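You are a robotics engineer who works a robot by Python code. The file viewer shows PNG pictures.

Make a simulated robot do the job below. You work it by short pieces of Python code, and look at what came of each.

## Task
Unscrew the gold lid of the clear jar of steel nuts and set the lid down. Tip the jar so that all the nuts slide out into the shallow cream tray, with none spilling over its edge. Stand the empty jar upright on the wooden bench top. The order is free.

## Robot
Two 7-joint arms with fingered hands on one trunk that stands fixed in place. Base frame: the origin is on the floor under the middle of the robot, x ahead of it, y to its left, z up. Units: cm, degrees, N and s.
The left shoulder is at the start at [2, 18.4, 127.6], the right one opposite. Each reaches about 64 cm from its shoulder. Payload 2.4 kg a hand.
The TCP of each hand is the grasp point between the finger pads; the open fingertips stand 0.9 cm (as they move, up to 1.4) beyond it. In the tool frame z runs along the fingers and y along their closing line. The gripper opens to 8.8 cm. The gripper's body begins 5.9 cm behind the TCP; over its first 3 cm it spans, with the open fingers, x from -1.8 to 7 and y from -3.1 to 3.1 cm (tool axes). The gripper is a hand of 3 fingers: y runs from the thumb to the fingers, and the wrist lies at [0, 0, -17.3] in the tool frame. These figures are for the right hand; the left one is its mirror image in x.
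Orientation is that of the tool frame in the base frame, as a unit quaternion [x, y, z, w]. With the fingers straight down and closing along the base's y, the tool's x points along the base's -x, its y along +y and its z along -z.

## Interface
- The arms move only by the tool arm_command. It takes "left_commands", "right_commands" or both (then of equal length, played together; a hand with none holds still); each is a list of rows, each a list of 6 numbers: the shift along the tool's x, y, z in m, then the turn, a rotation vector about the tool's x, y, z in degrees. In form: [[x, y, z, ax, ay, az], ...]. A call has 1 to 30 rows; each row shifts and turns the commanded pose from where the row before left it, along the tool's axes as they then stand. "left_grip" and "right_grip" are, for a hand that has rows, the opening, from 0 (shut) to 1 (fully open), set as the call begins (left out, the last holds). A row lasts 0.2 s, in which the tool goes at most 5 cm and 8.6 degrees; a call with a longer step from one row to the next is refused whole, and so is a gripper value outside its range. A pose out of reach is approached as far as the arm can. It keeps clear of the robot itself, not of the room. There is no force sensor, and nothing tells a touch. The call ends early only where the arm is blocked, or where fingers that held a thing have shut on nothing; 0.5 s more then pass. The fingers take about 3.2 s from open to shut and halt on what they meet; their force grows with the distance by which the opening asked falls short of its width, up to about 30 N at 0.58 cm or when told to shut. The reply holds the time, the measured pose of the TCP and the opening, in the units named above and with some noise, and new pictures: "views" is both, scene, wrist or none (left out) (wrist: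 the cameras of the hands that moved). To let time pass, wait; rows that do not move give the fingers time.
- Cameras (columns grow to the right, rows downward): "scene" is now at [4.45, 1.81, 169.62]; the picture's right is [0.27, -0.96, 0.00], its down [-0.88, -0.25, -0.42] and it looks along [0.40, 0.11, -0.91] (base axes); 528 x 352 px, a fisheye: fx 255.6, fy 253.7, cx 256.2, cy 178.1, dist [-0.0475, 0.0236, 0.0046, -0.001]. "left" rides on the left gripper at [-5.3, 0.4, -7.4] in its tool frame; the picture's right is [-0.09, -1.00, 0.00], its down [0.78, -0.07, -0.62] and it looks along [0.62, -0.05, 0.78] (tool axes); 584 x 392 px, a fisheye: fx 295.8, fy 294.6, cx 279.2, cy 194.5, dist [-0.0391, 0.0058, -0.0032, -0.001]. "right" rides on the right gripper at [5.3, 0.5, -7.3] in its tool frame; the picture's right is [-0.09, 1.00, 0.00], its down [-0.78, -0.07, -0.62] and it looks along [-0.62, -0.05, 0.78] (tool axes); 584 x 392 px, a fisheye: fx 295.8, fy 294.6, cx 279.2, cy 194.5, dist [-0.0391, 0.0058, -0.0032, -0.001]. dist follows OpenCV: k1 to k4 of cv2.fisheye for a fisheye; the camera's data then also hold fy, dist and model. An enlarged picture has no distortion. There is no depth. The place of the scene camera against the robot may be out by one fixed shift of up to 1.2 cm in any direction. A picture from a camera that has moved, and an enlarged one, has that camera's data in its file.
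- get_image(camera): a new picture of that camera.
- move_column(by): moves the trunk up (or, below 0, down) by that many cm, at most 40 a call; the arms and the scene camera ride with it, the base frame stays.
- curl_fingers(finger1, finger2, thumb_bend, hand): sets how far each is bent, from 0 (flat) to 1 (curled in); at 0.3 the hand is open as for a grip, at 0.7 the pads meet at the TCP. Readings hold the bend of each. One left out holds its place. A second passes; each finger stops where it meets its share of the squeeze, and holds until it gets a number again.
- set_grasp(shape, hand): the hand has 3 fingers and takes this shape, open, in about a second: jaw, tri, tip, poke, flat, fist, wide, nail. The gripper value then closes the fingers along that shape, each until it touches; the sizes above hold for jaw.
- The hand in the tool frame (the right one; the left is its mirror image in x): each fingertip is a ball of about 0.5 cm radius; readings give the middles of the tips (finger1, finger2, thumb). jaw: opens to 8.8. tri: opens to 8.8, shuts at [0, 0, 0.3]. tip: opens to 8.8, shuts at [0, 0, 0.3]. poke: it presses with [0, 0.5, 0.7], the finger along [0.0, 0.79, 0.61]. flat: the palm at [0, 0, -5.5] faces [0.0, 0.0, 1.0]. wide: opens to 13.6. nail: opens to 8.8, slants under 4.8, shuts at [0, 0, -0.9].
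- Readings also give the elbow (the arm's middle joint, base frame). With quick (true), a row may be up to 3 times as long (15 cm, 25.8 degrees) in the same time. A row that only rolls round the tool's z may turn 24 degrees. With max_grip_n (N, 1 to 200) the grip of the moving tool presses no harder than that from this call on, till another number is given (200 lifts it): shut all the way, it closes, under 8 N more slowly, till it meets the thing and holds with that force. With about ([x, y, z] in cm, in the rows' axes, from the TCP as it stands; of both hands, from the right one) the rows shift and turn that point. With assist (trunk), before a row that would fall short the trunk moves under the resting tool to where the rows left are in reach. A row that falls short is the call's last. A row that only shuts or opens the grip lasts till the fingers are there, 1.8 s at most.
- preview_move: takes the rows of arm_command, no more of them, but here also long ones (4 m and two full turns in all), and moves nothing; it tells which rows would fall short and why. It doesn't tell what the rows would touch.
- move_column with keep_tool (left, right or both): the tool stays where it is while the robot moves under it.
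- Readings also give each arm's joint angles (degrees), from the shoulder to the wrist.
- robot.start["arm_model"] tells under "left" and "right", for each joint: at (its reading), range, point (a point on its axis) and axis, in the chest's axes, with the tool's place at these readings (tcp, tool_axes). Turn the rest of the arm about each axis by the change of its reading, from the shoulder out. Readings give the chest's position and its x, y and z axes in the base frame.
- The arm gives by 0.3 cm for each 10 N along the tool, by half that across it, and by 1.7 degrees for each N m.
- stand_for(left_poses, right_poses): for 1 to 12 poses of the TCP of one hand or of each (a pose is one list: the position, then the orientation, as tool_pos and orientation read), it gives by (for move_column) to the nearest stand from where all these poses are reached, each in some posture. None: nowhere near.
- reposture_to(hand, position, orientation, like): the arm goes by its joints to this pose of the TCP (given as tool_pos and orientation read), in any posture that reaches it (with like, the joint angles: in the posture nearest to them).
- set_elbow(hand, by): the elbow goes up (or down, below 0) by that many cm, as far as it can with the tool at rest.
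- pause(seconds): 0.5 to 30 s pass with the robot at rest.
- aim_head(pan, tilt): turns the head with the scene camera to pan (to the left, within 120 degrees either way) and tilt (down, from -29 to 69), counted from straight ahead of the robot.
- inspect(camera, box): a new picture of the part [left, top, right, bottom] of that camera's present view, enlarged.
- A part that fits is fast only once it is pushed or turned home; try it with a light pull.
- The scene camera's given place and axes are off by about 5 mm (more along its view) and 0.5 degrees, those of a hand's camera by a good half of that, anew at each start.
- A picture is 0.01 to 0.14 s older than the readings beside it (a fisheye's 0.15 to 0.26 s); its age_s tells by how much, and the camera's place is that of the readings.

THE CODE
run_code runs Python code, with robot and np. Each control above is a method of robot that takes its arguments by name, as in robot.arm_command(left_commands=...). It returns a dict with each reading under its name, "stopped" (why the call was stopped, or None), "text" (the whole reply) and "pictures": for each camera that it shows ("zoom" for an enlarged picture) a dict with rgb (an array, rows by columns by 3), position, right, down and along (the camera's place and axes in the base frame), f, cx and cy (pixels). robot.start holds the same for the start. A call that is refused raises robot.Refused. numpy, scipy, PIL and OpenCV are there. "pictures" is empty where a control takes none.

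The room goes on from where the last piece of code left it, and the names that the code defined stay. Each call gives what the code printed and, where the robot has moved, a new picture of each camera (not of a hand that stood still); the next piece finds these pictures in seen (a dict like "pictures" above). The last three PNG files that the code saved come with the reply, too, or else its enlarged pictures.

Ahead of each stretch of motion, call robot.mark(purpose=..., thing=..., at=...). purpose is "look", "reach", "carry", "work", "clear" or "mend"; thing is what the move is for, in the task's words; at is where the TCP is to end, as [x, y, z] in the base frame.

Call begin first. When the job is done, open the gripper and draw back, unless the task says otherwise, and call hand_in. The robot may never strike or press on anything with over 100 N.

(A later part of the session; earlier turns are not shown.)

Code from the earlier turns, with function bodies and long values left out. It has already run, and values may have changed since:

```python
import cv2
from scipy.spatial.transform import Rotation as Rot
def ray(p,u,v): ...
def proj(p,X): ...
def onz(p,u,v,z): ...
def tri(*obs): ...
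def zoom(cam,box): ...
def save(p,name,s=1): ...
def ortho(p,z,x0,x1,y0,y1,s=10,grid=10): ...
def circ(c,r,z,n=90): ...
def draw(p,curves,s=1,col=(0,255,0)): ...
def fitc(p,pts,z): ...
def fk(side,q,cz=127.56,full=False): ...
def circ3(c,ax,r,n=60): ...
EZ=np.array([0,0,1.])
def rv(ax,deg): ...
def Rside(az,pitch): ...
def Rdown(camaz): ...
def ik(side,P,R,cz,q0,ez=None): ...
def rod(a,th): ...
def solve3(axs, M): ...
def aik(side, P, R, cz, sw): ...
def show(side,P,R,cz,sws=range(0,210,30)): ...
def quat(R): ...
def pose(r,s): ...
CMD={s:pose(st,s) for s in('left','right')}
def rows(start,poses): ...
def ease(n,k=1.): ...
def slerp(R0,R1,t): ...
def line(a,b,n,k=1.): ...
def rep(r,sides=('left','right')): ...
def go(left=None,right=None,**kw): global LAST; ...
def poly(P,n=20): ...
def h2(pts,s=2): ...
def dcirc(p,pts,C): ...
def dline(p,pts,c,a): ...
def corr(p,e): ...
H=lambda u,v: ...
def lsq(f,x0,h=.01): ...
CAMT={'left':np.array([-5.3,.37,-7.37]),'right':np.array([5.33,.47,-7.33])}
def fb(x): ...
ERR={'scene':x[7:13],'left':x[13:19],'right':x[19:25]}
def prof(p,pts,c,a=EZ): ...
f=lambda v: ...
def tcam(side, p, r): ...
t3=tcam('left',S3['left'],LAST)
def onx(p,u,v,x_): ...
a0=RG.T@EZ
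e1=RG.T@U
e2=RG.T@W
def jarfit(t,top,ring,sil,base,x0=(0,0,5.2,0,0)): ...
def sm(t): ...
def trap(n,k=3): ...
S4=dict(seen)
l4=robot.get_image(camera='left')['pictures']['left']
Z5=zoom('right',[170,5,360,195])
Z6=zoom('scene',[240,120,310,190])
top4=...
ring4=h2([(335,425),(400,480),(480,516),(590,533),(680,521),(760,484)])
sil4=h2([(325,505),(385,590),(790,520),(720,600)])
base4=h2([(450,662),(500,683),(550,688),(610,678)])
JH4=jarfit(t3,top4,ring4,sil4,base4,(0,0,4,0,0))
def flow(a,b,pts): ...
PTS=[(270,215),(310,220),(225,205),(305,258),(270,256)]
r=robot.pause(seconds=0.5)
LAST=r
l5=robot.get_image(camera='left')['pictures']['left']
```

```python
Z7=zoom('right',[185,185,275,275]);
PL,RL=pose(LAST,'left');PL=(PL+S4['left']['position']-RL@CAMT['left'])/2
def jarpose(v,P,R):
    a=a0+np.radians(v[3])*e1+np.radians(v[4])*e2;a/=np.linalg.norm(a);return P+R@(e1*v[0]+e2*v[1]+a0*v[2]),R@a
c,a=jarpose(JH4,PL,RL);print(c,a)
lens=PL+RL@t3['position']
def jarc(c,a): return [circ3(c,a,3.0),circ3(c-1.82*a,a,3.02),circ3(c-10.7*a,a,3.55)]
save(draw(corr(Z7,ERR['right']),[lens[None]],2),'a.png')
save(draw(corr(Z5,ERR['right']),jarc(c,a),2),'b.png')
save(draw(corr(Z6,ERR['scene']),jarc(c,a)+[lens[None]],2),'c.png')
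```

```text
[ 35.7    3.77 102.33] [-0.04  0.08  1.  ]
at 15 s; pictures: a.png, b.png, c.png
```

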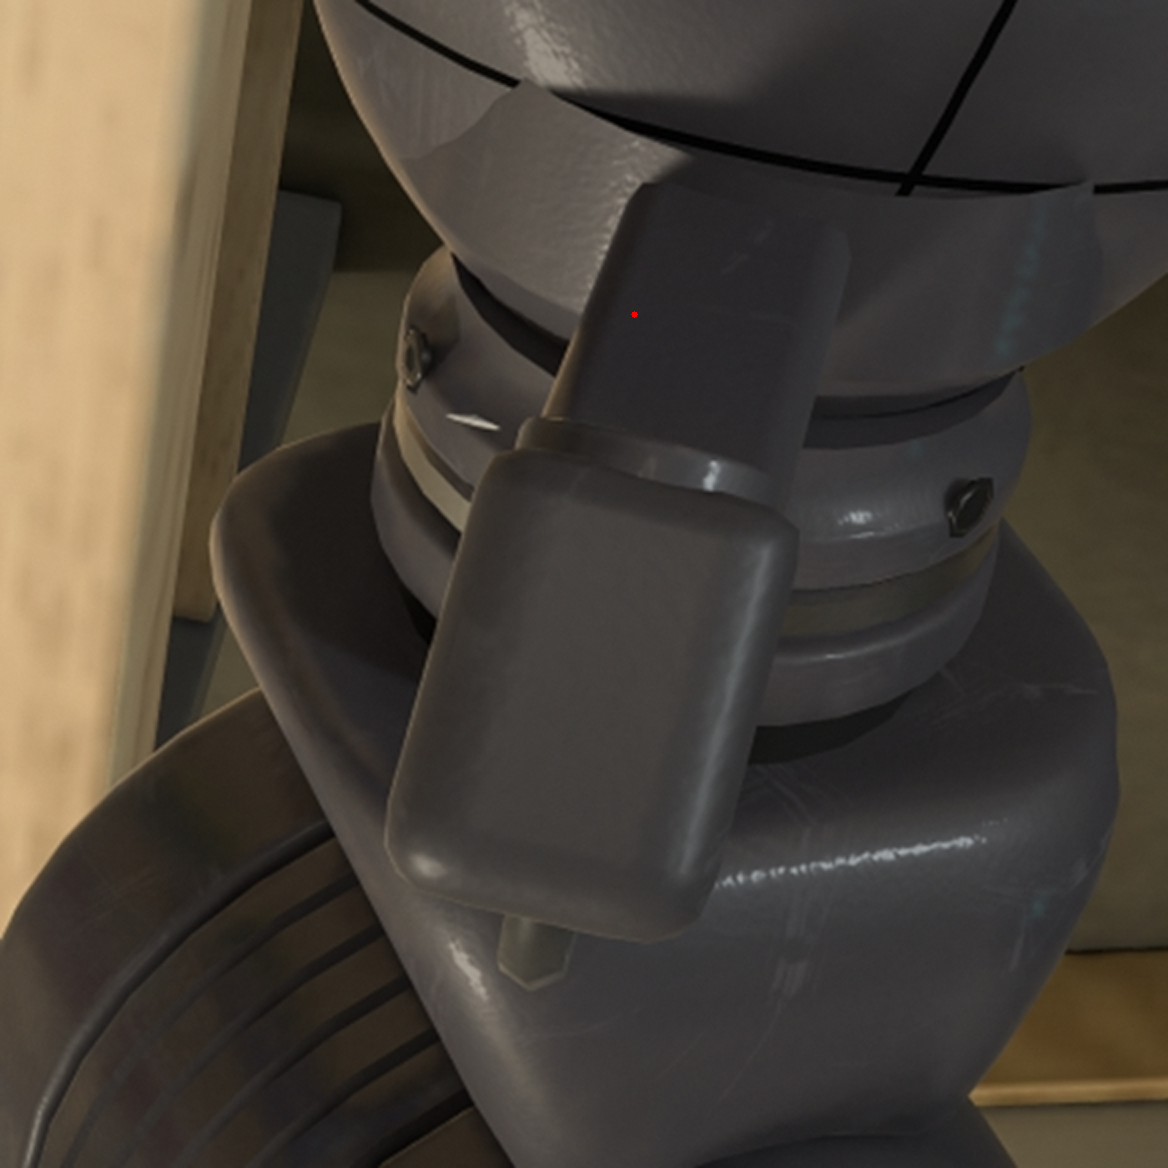

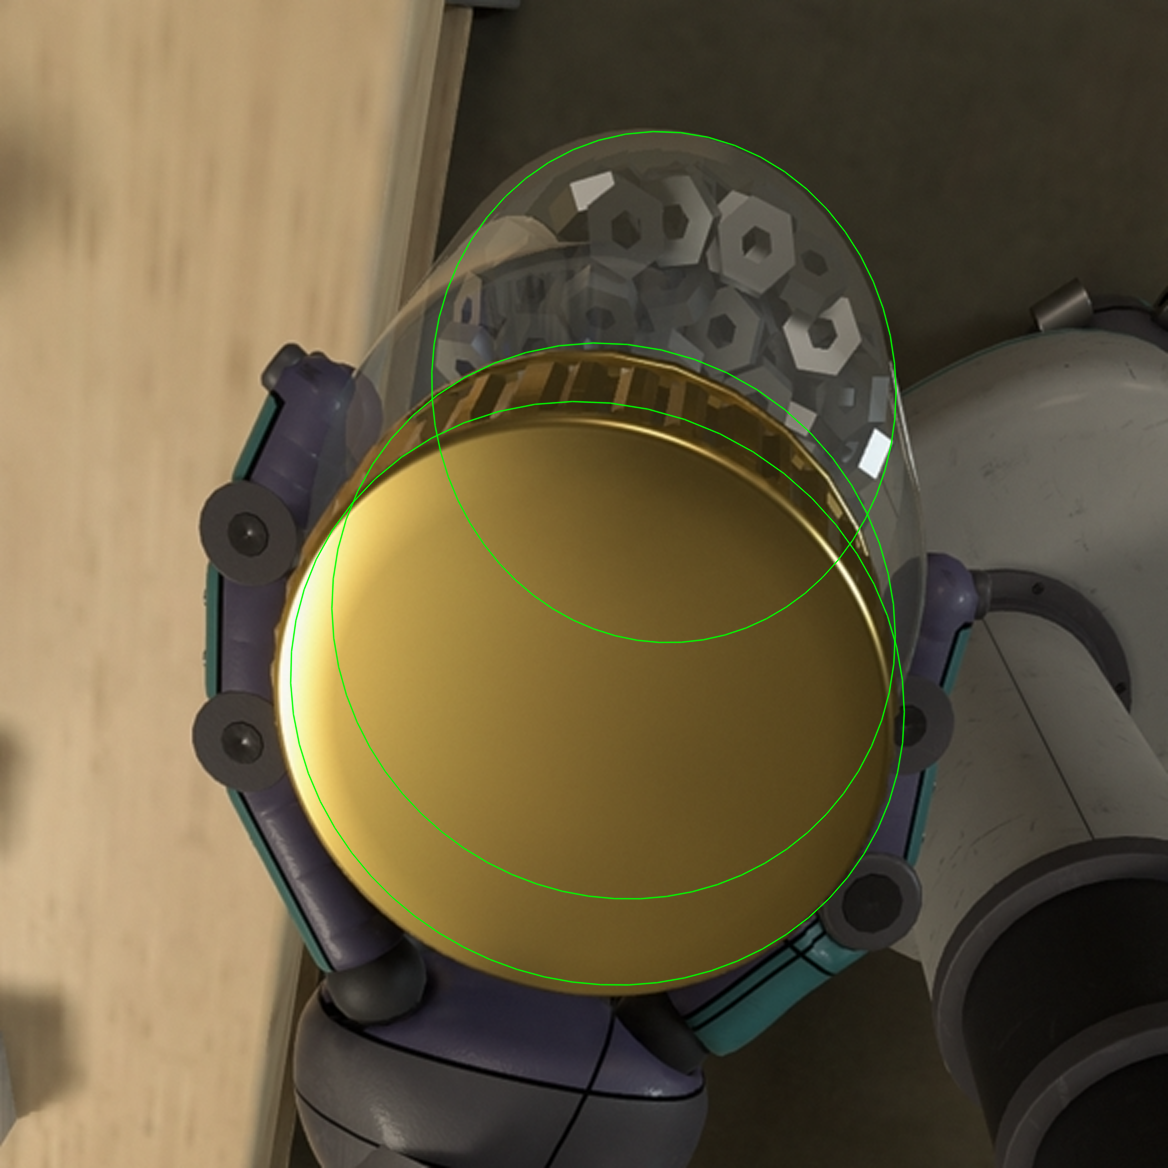

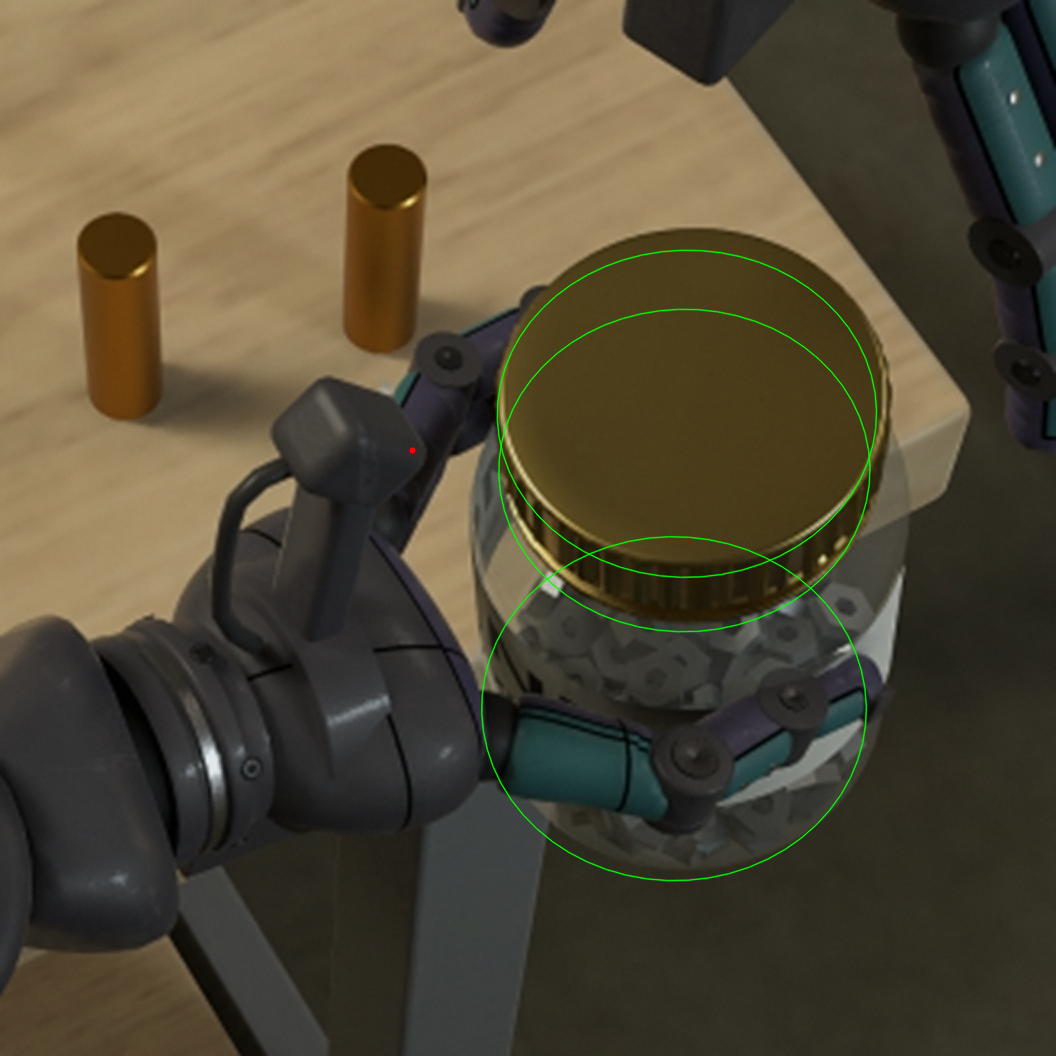

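```python
z5=corr(Z5,ERR['right'])
lid5=h2([(278,680),(300,580),(380,475),(480,430),(580,419),(700,447),(800,516),(870,620),(893,730),(860,855),(770,947),(610,995),(470,965),(350,872),(295,775)])
s=lsq(lambda v:dcirc(z5,lid5,circ3(c+v,a,3.02,300)),np.zeros(3));print(s.x,np.abs(s.fun).max())
PR,RR=pose(LAST,'right');print('cam-based tcp',Z5['position']-RR@CAMT['right'],PR,CMD['right'][0])
X,_=tri((corr(Z7,ERR['right']),*H(640,510)),(corr(Z6,ERR['scene']),*H(410-7,425+18)));d=X-c-s.x;print('cam edge h,r',d@a,np.linalg.norm(d-a*(d@a)))
def align(a):
    v=np.cross(EZ,a);return Rot.from_rotvec(v/np.linalg.norm(v)*np.arcsin(np.linalg.norm(v))).as_matrix()
cl=c+s.x*[1,1,.5]+(CMD['right'][0]-(Z5['position']-RR@CAMT['right']))
GP=cl-0.5*a;GR=align(a)@Rdown(-38)
Rr=line(CMD['right'],(GP,GR),8)
pv=robot.preview_move(right_commands=rows(CMD['right'],Rr));print(GP,pv['text'])
if 'every row is in reach' in pv:
    robot.mark(purpose="reach",thing="gold lid",at=GP.tolist())
    r=go(right=Rr,right_grip=0.88);print(r['text'])
```

```text
[-0.07  0.18 -0.05] 1.400233828991609
cam-based tcp [ 35.54   3.12 108.55] [ 35.73   3.08 108.56] [ 35.74   3.19 108.5 ]
cam edge h,r 3.5126730848180068 4.81531207770212
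[ 35.85   3.98 101.75] every row is in reach
right fingertips at the last pose, as now bent (base frame): [[33.4, -0.4, 101.7], [32.1, 0.6, 101.6], [38.8, 7.9, 101.4]]
t 17.5 stopped None chest [0.03, 0.0, 110.22]
left [36.03, 2.94, 97.91] err [0.03, -0.06, -0.09] [-0.09, 0.06, -0.17] w 6.16 tips [[-0.72, 3.77, 0.44], [0.76, 3.8, 0.36], [-0.05, -3.63, 0.32]] q [102.2, 45.3, 51.8, 131.0, -27.3, 41.5, 28.6] el [19.8, 34.04, 112.54]
right [35.98, 3.95, 101.95] err [0.13, -0.03, 0.2] [0.09, -0.18, -0.04] w 7.64 tips [[0.81, 4.44, 0.37], [-0.84, 4.49, 0.31], [0.0, -4.51, 0.21]] q [138.3, -23.2, 29.0, 64.4, -9.1, -69.9, 167.5] el [17.91, -7.79, 124.45]
time_s: 17.5
left_tool_pos: [36.03, 2.94, 97.91]
left_orientation: [0.296, 0.719, -0.241, 0.581]
left_gripper_width: 6.16
left_shape: jaw
left_bend: [0.4, 0.4, 0.44]
left_fingertips: [[-0.72, 3.77, 0.44], [0.76, 3.8, 0.36], [-0.05, -3.63, 0.32]]
left_joint angles: [102.2, 45.3, 51.8, 131.0, -27.3, 41.5, 28.6]
left_elbow: [19.8, 34.04, 112.54]
right_tool_pos: [35.98, 3.95, 101.95]
right_orientation: [0.945, -0.325, 0.03, 0.029]
right_gripper_width: 7.64
right_shape: jaw
right_bend: [0.35, 0.35, 0.36]
right_fingertips: [[0.81, 4.44, 0.37], [-0.84, 4.49, 0.31], [0.0, -4.51, 0.21]]
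right_joint angles: [138.3, -23.2, 29.0, 64.4, -9.1, -69.9, 167.5]
right_elbow: [17.91, -7.79, 124.45]
right joints allow a turn about the tool's z of: [0.0, -360.0]
trunk travel left (down, up): [-31.4, 51.6]
chest position: [0.03, 0.0, 110.22]
chest axes: [[1.0, 0.0, -0.0004], [0.0, 1.0, -0.0001], [0.0004, 0.0001, 1.0]]
head pan, tilt: [15.7, 65.4]
at 18 s; pictures: scene, right
```

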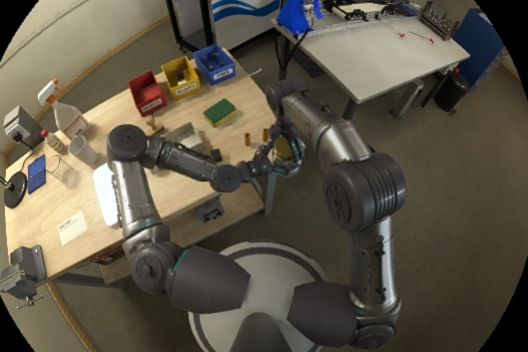

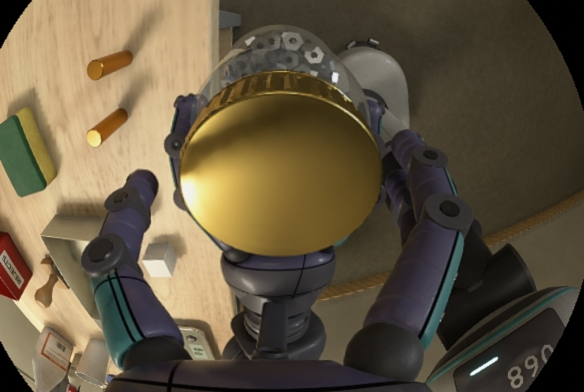

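```python
S5=dict(seen)
Z8=zoom('right',[150,15,410,275]);l6=robot.get_image(camera='left')['pictures']['left']
t8=tcam('right',Z8,LAST)
save(draw(t8,jarc(np.array([0,0,-.5]),-EZ),2),'a.png')
c_,a_=jarpose(JH4,np.zeros(3),np.eye(3));Rrel=RL.T@GR
cur=[]
for t in ([.8,4.45,.33],[-.8,4.45,.33],[0,-4.5,.28]):
    p=c_-.5*a_+Rrel@np.array(t);cur.append(circ3(p,p-t3['position'],.53))
save(draw(tcam('left',l6,LAST),cur+jarc(c_,a_),2),'b.png')
z=zoom('scene',[240,110,320,190]);save(z,'c.png',2)
```

```text
at 18 s; pictures: a.png, b.png, c.png
```

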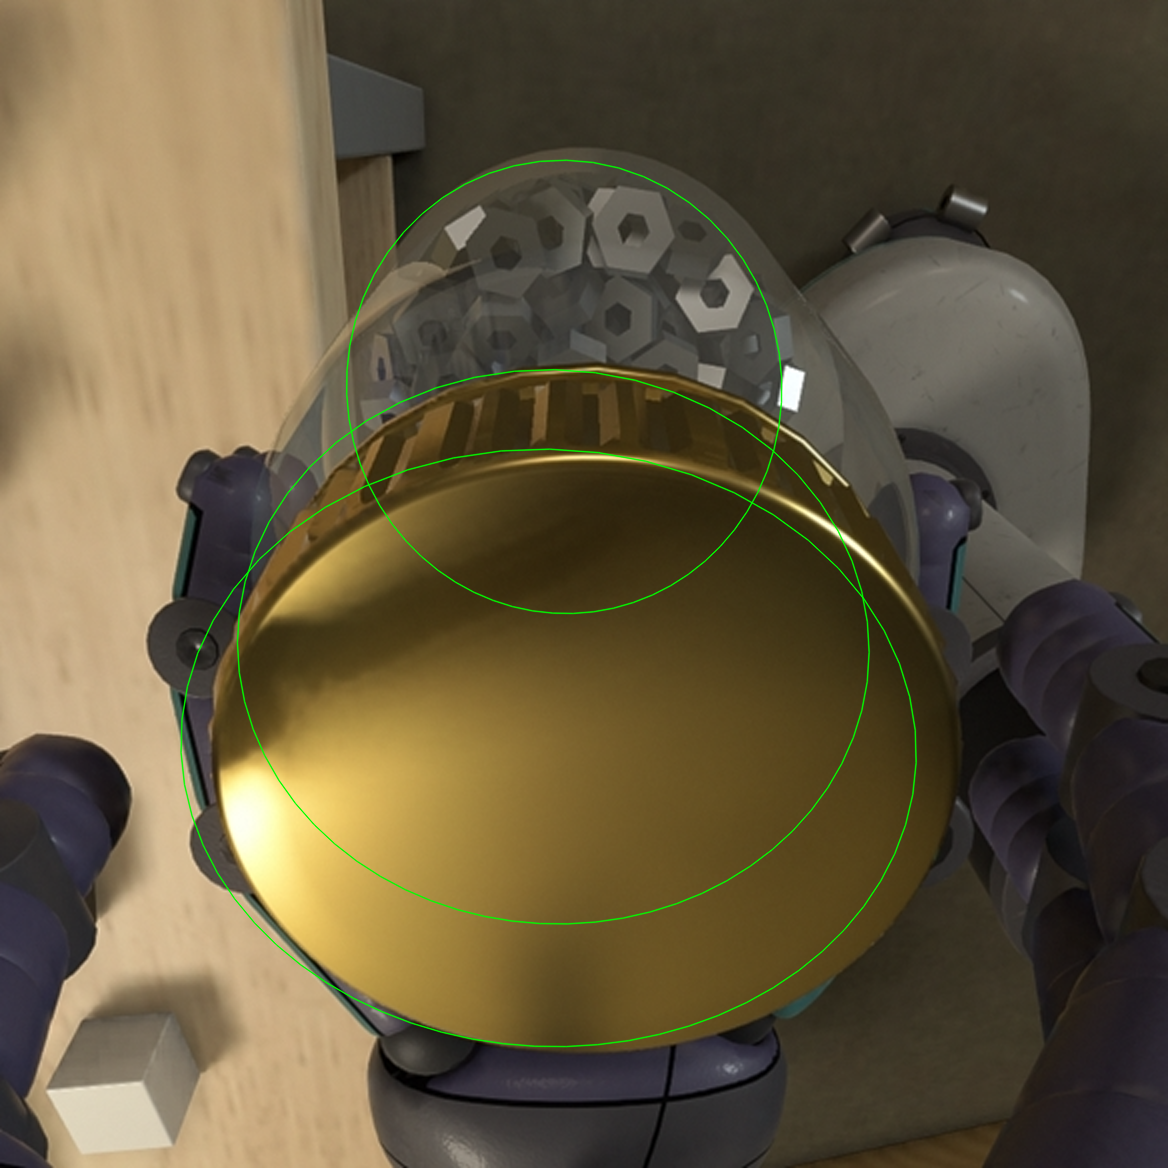

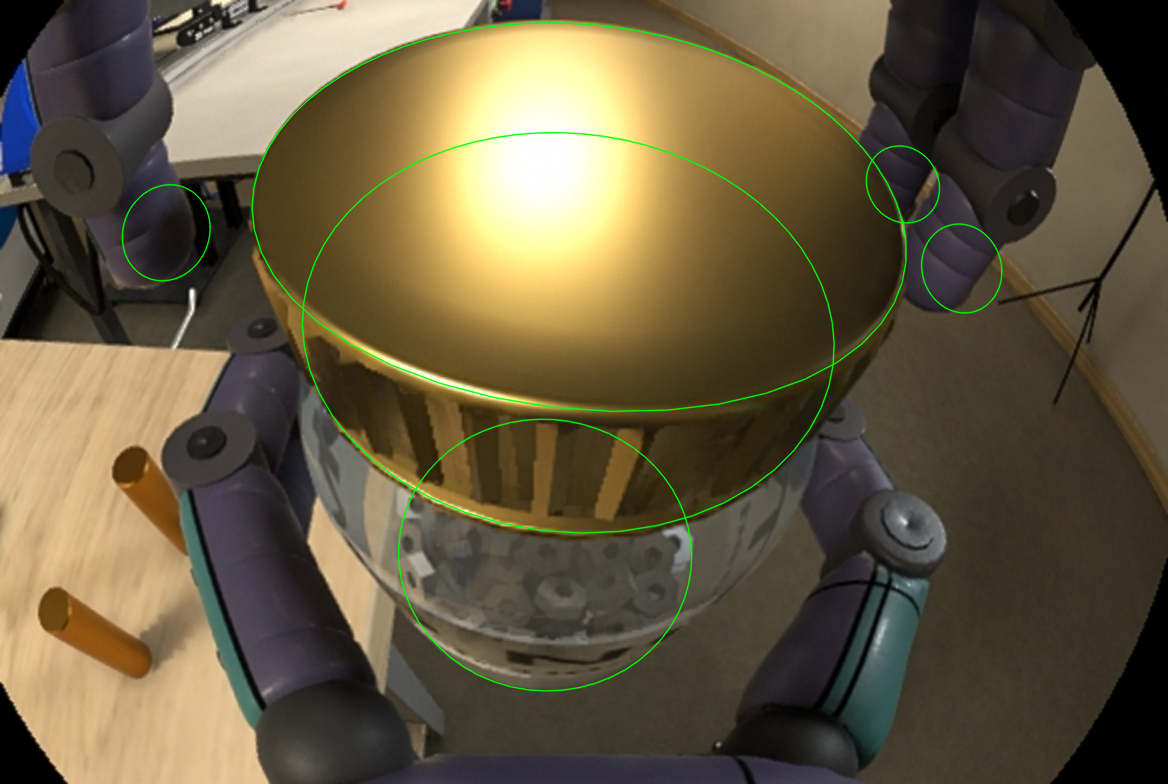

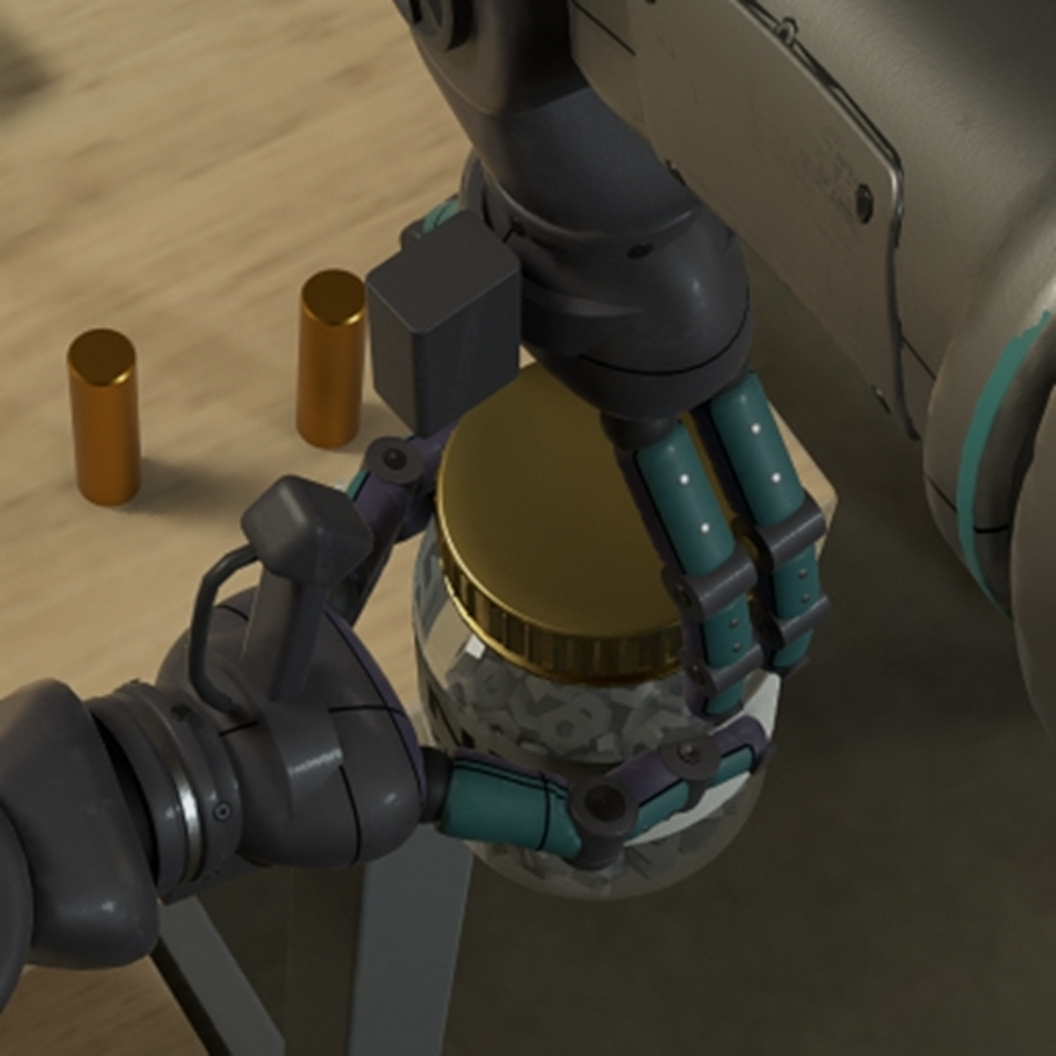

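```python
lid8=h2([(217,745),(240,645),(310,553),(420,488),(520,463),(600,457),(700,472),(800,513),(880,575),(935,660),(958,760),(925,880),(850,965),(740,1028),(590,1052),(440,1030),(320,962),(240,855)])
s=lsq(lambda v:dcirc(t8,lid8,circ3(v,EZ,3.02,300)),np.array([0,0,-.5]));print(s.x,np.abs(s.fun).max())
GP2=GP+GR@np.array([np.clip(s.x[0],-.1,.1)*.6,0.28,0])
robot.mark(purpose="reach",thing="gold lid",at=GP2.tolist())
r=go(right=[(GP2,GR)]*14,right_grip=0);print(r['right_bend'])
l7=robot.get_image(camera='left')['pictures']['left'];print(flow(l6,l7,PTS));save(l7,'a.png',2)
```

```text
[-0.08  0.3  -0.54] 1.684232829083996
t 20.4 stopped None chest [0.04, 0.01, 110.22]
left [36.02, 2.94, 97.92] err [0.02, -0.06, -0.08] [-0.18, 0.09, -0.11] w 6.15 tips [[-0.72, 3.77, 0.44], [0.76, 3.8, 0.36], [-0.05, -3.63, 0.32]] q [102.2, 45.3, 51.7, 131.2, -27.2, 41.7, 28.5] el [19.8, 34.04, 112.54]
right [35.74, 3.73, 101.8] err [0.11, -0.06, 0.04] [0.09, -0.18, -0.04] w 5.05 tips [[0.76, 3.14, 0.26], [-0.81, 3.2, 0.28], [-0.09, -3.22, 0.18]] q [139.3, -22.9, 29.2, 66.4, -8.9, -68.9, 167.6] el [17.8, -8.07, 124.93]
[0.46, 0.46, 0.48]
[[0.57 5.42]
 [0.55 5.81]
 [1.33 5.77]
 [1.06 2.63]
 [0.69 2.62]]
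at 20 s; pictures: scene, right, a.png
```

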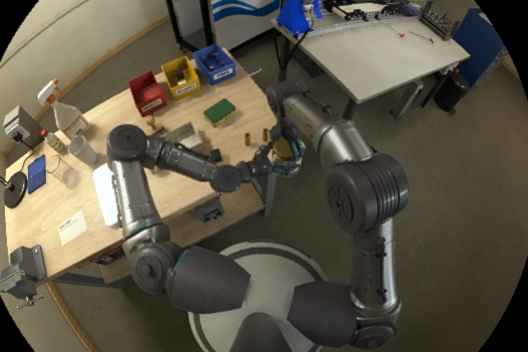

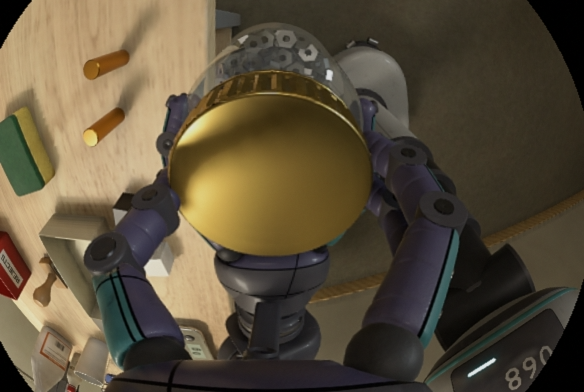

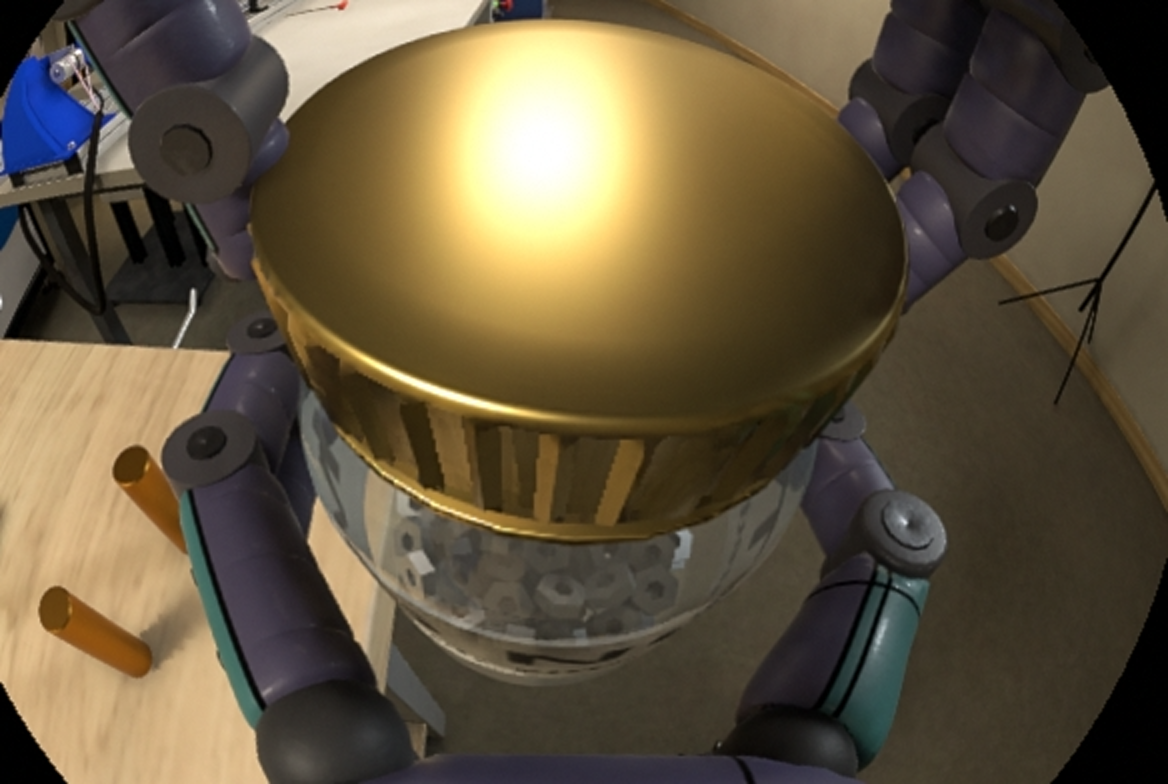

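```python
S6=dict(seen)
def screw(th0,th1,n,k=2,pitch=.5): return [(GP2+a*pitch*t/360,GR@rv(EZ,-t)) for t in th0+(th1-th0)*trap(n,k)]
robot.mark(purpose="work",thing="gold lid",at=(GP2+a*.45).tolist())
r=go(right=screw(0,60,8));print(r['right_bend'])
l8=robot.get_image(camera='left')['pictures']['left'];print(flow(l7,l8,[(275,328),(280,298),(215,283),(330,290)]));save(l8,'a.png',2)
z=zoom('scene',[240,110,320,190]);save(z,'b.png',2)
```

```text
t 22.5 stopped None chest [0.07, 0.04, 110.15]
left [36.73, 3.31, 97.95] err [0.73, 0.31, -0.05] [-0.99, 0.23, -1.75] w 6.24 tips [[-0.87, 4.56, 0.16], [0.84, 4.46, 0.08], [0.01, -2.89, 0.41]] q [101.9, 45.3, 52.2, 129.9, -26.5, 41.2, 29.8] el [19.8, 34.04, 112.54]
right [35.15, 3.57, 101.78] err [-0.48, -0.23, -0.06] [0.26, -0.34, 0.99] w 3.08 tips [[0.79, 3.36, 0.4], [-0.76, -0.66, -0.71], [0.05, -1.22, -0.18]] q [134.4, -15.1, 42.2, 68.1, -26.0, -71.3, 118.7] el [19.51, -10.57, 124.85]
[0.44, 0.81, 0.59]
[[ -5.75 -33.25]
 [ -9.13 -55.64]
 [ 14.39 -42.34]
 [-16.   -74.45]]
at 22 s; pictures: scene, right, left, a.png, b.png
```

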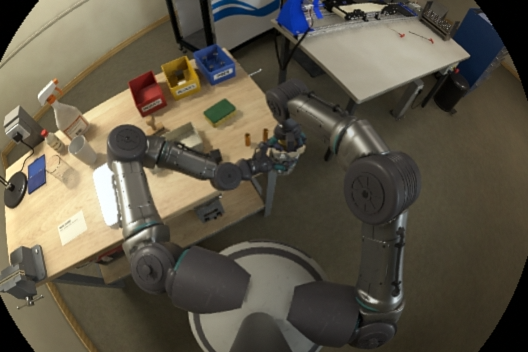

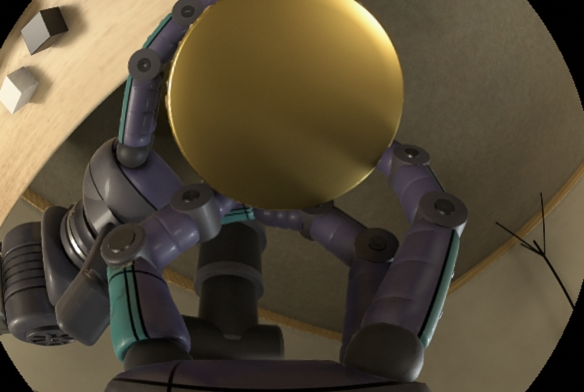

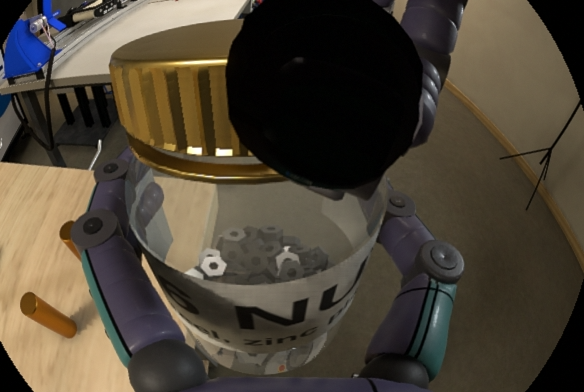

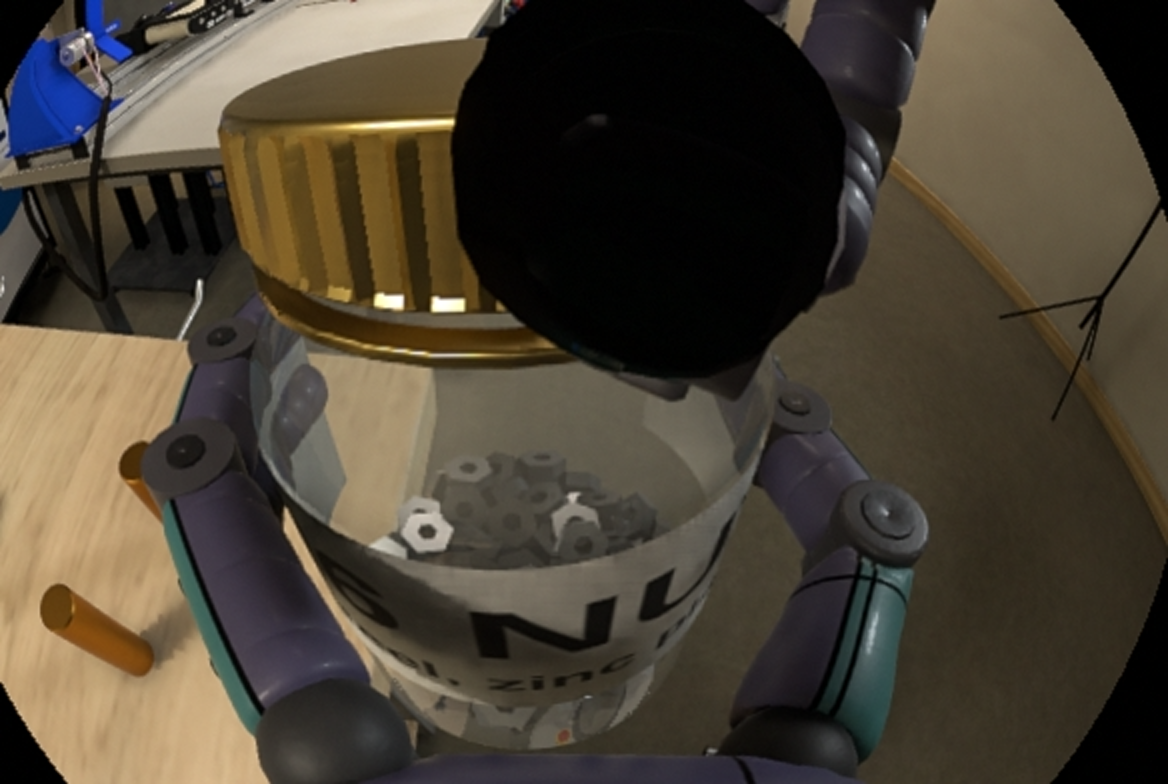

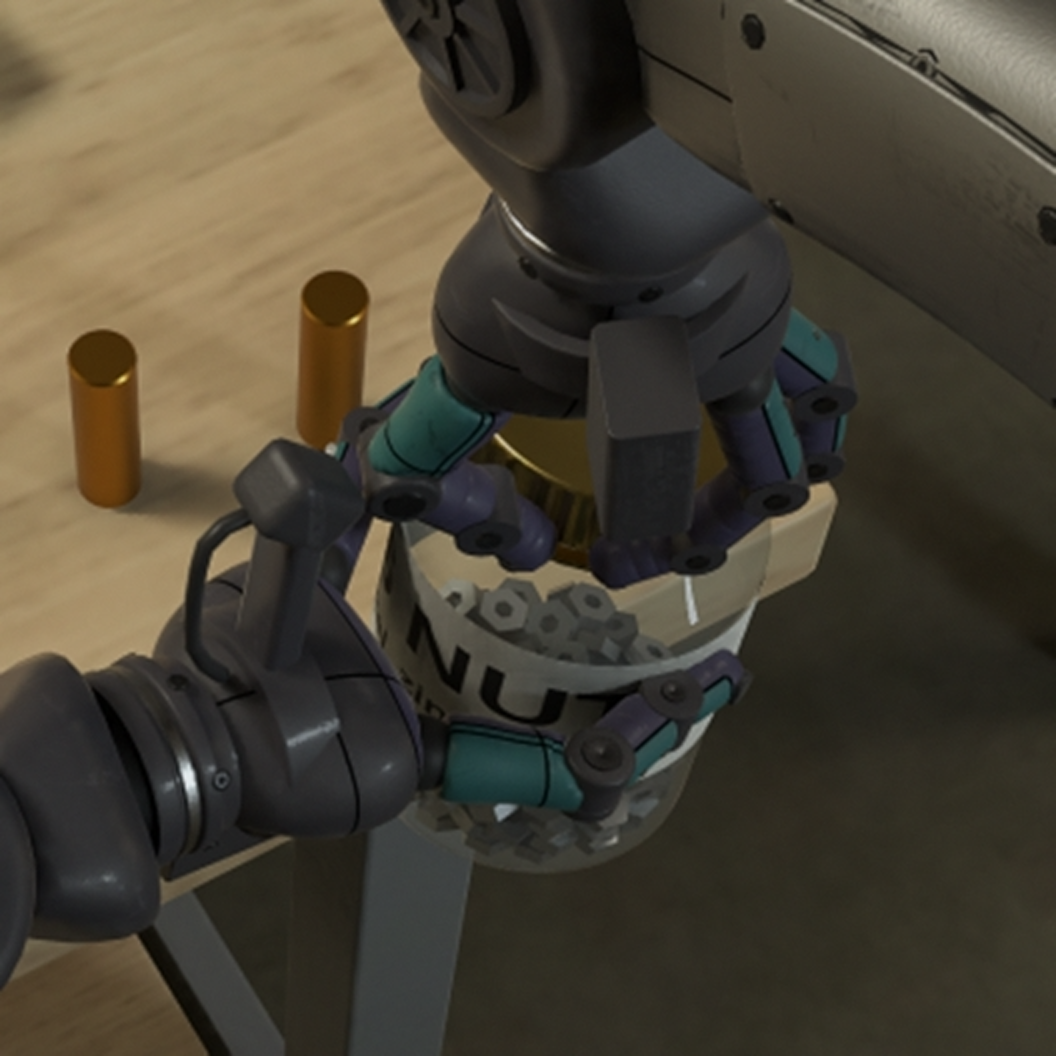

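```python
S7=dict(seen)
top7=h2([(222,118),(260,85),(350,58),(470,40),(280,128),(360,126),(440,124)])
ring7=h2([(268,305),(300,333),(380,355),(470,363),(560,357)])
sil7=h2([(305,545),(345,615),(380,672),(745,510),(705,610),(665,680)])
base7=h2([(430,722),(480,741),(540,747),(600,736),(635,712)])
JH7=jarfit(t3,top7,ring7,sil7,base7,(1.5,1,4.5,15,5))
c_,a_=jarpose(JH7,np.zeros(3),np.eye(3));t_=c_[0]/a_[0];print('axis at x=0',c_-a_*t_,'h',11.1-t_)
save(draw(tcam('left',l8,LAST),jarc(c_,a_),2),'a.png')
c_,a_=jarpose(JH4,np.zeros(3),np.eye(3));t_=c_[0]/a_[0];print('before: axis at x=0',c_-a_*t_,'h',11.1-t_)
save(S7['right'],'b.png',2);save(S6['right'],'c.png',2)
```

```text
jar in hand [ 0.47  1.13  4.6  10.79  4.09] 1.733861263052221
axis at x=0 [ 0.    0.8  -0.39] h 6.4907203525251935
before: axis at x=0 [ 0.    0.11 -0.48] h 6.764522514914401
at 22 s; pictures: a.png, b.png, c.png
```

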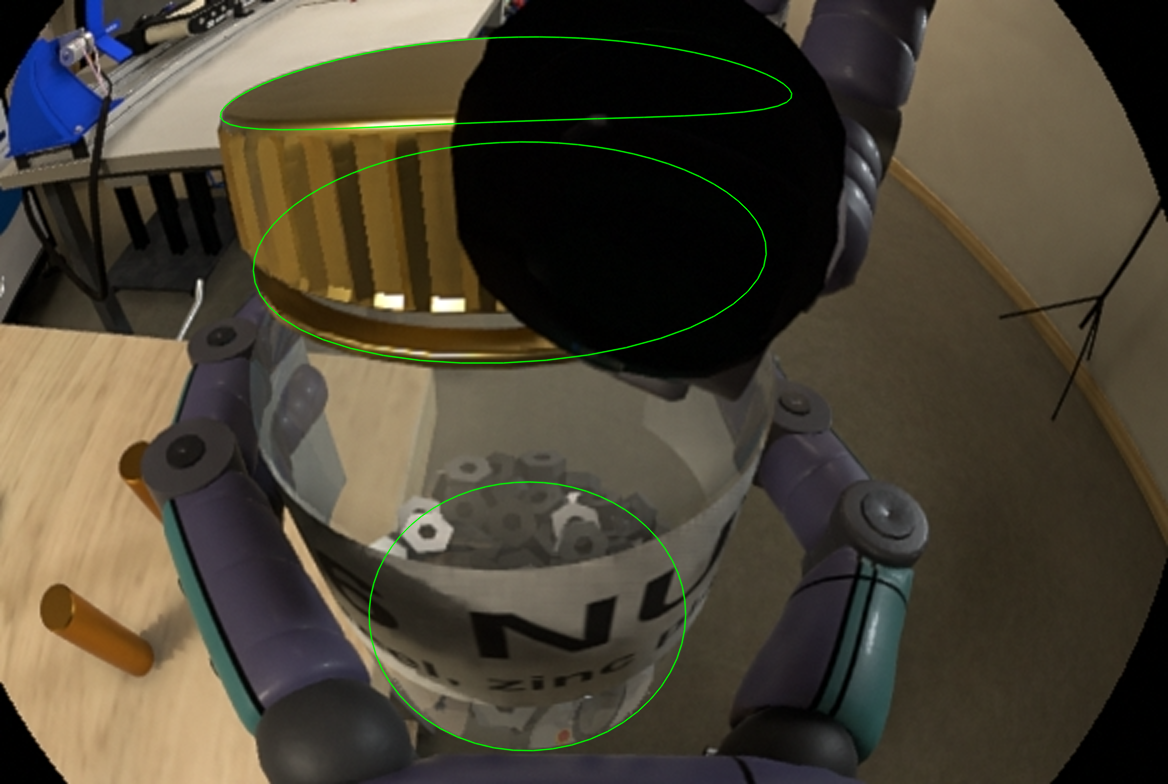

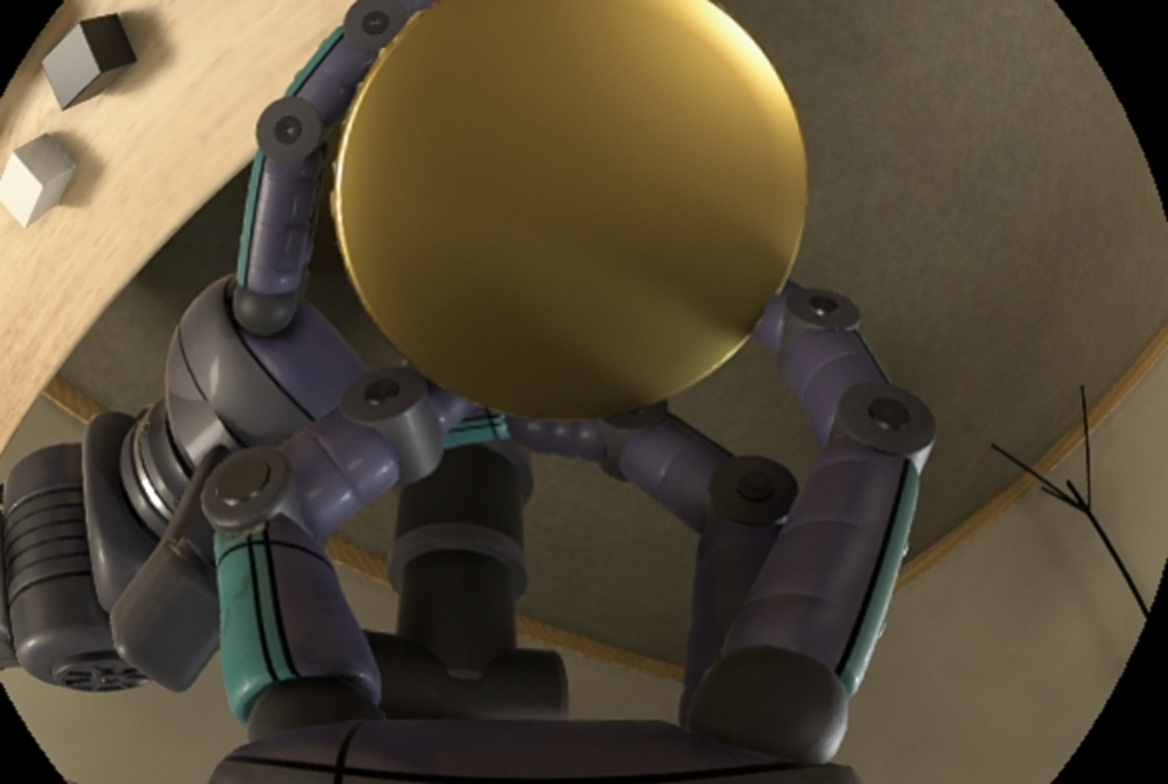

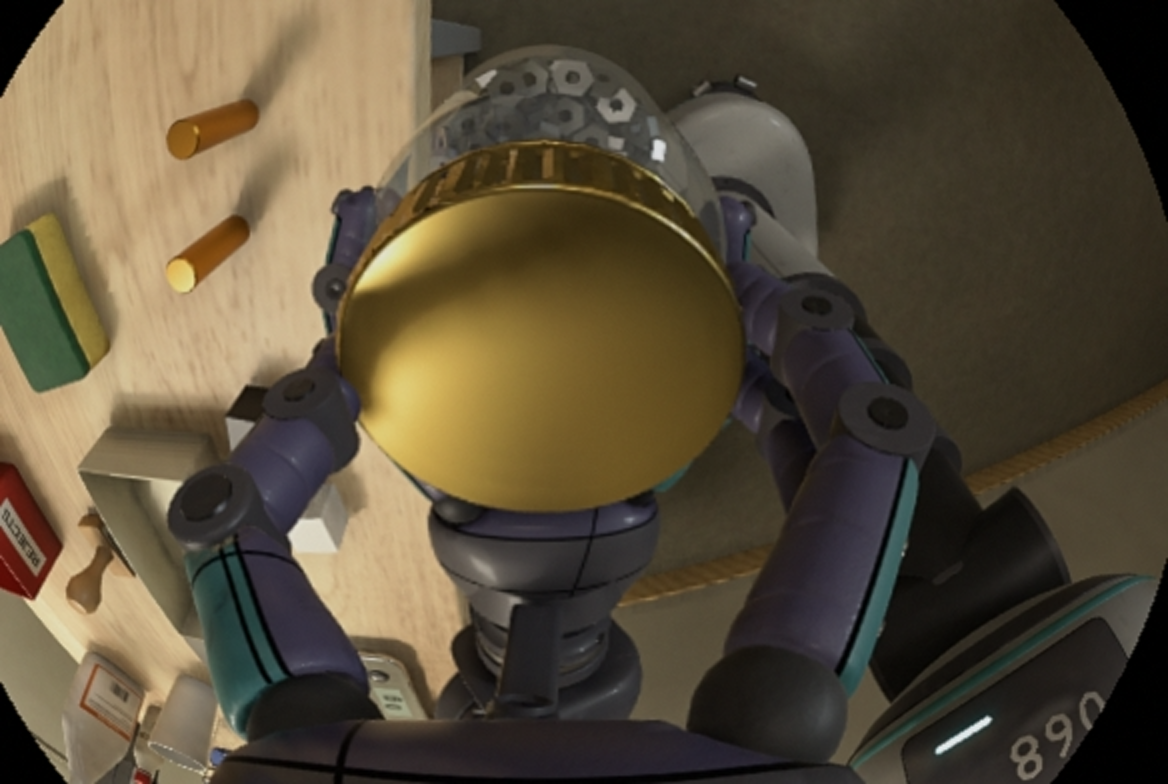

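```python
P,R=CMD['right'];T=P+R@np.array([.6,1.2,0])
robot.mark(purpose="mend",thing="gold lid",at=T.tolist())
r=go(right=line((P,R),(T,R),6)+[(T,R)]*2,right_grip=0.88);print(r['right_bend'],r['left_bend'])
l9=robot.get_image(camera='left')['pictures']['left'];save(l9,'a.png',2)
Z9=zoom('right',[150,15,410,275]);save(draw(tcam('right',Z9,LAST),jarc(np.array([0,0,-.5]),-EZ),2),'b.png')
```

```text
t 25.7 stopped None chest [0.08, 0.03, 110.15]
left [35.97, 3.04, 97.9] err [-0.03, 0.04, -0.1] [-0.01, 0.02, -0.24] w 6.16 tips [[-0.72, 4.09, 0.3], [0.84, 4.11, 0.41], [-0.04, -3.29, 0.31]] q [102.0, 45.3, 51.8, 131.0, -27.6, 41.6, 28.6] el [20.08, 33.89, 112.41]
right [36.6, 2.98, 102.08] err [-0.03, 0.07, 0.13] [0.27, 0.28, 0.2] w 7.89 tips [[0.82, 4.37, 0.4], [-0.79, 4.34, 0.41], [0.06, -4.49, 0.38]] q [132.8, -14.5, 41.0, 64.9, -26.8, -72.5, 115.8] el [19.96, -10.88, 123.88]
[0.35, 0.34, 0.34] [0.38, 0.38, 0.46]
at 26 s; pictures: scene, right, left, a.png, b.png
```

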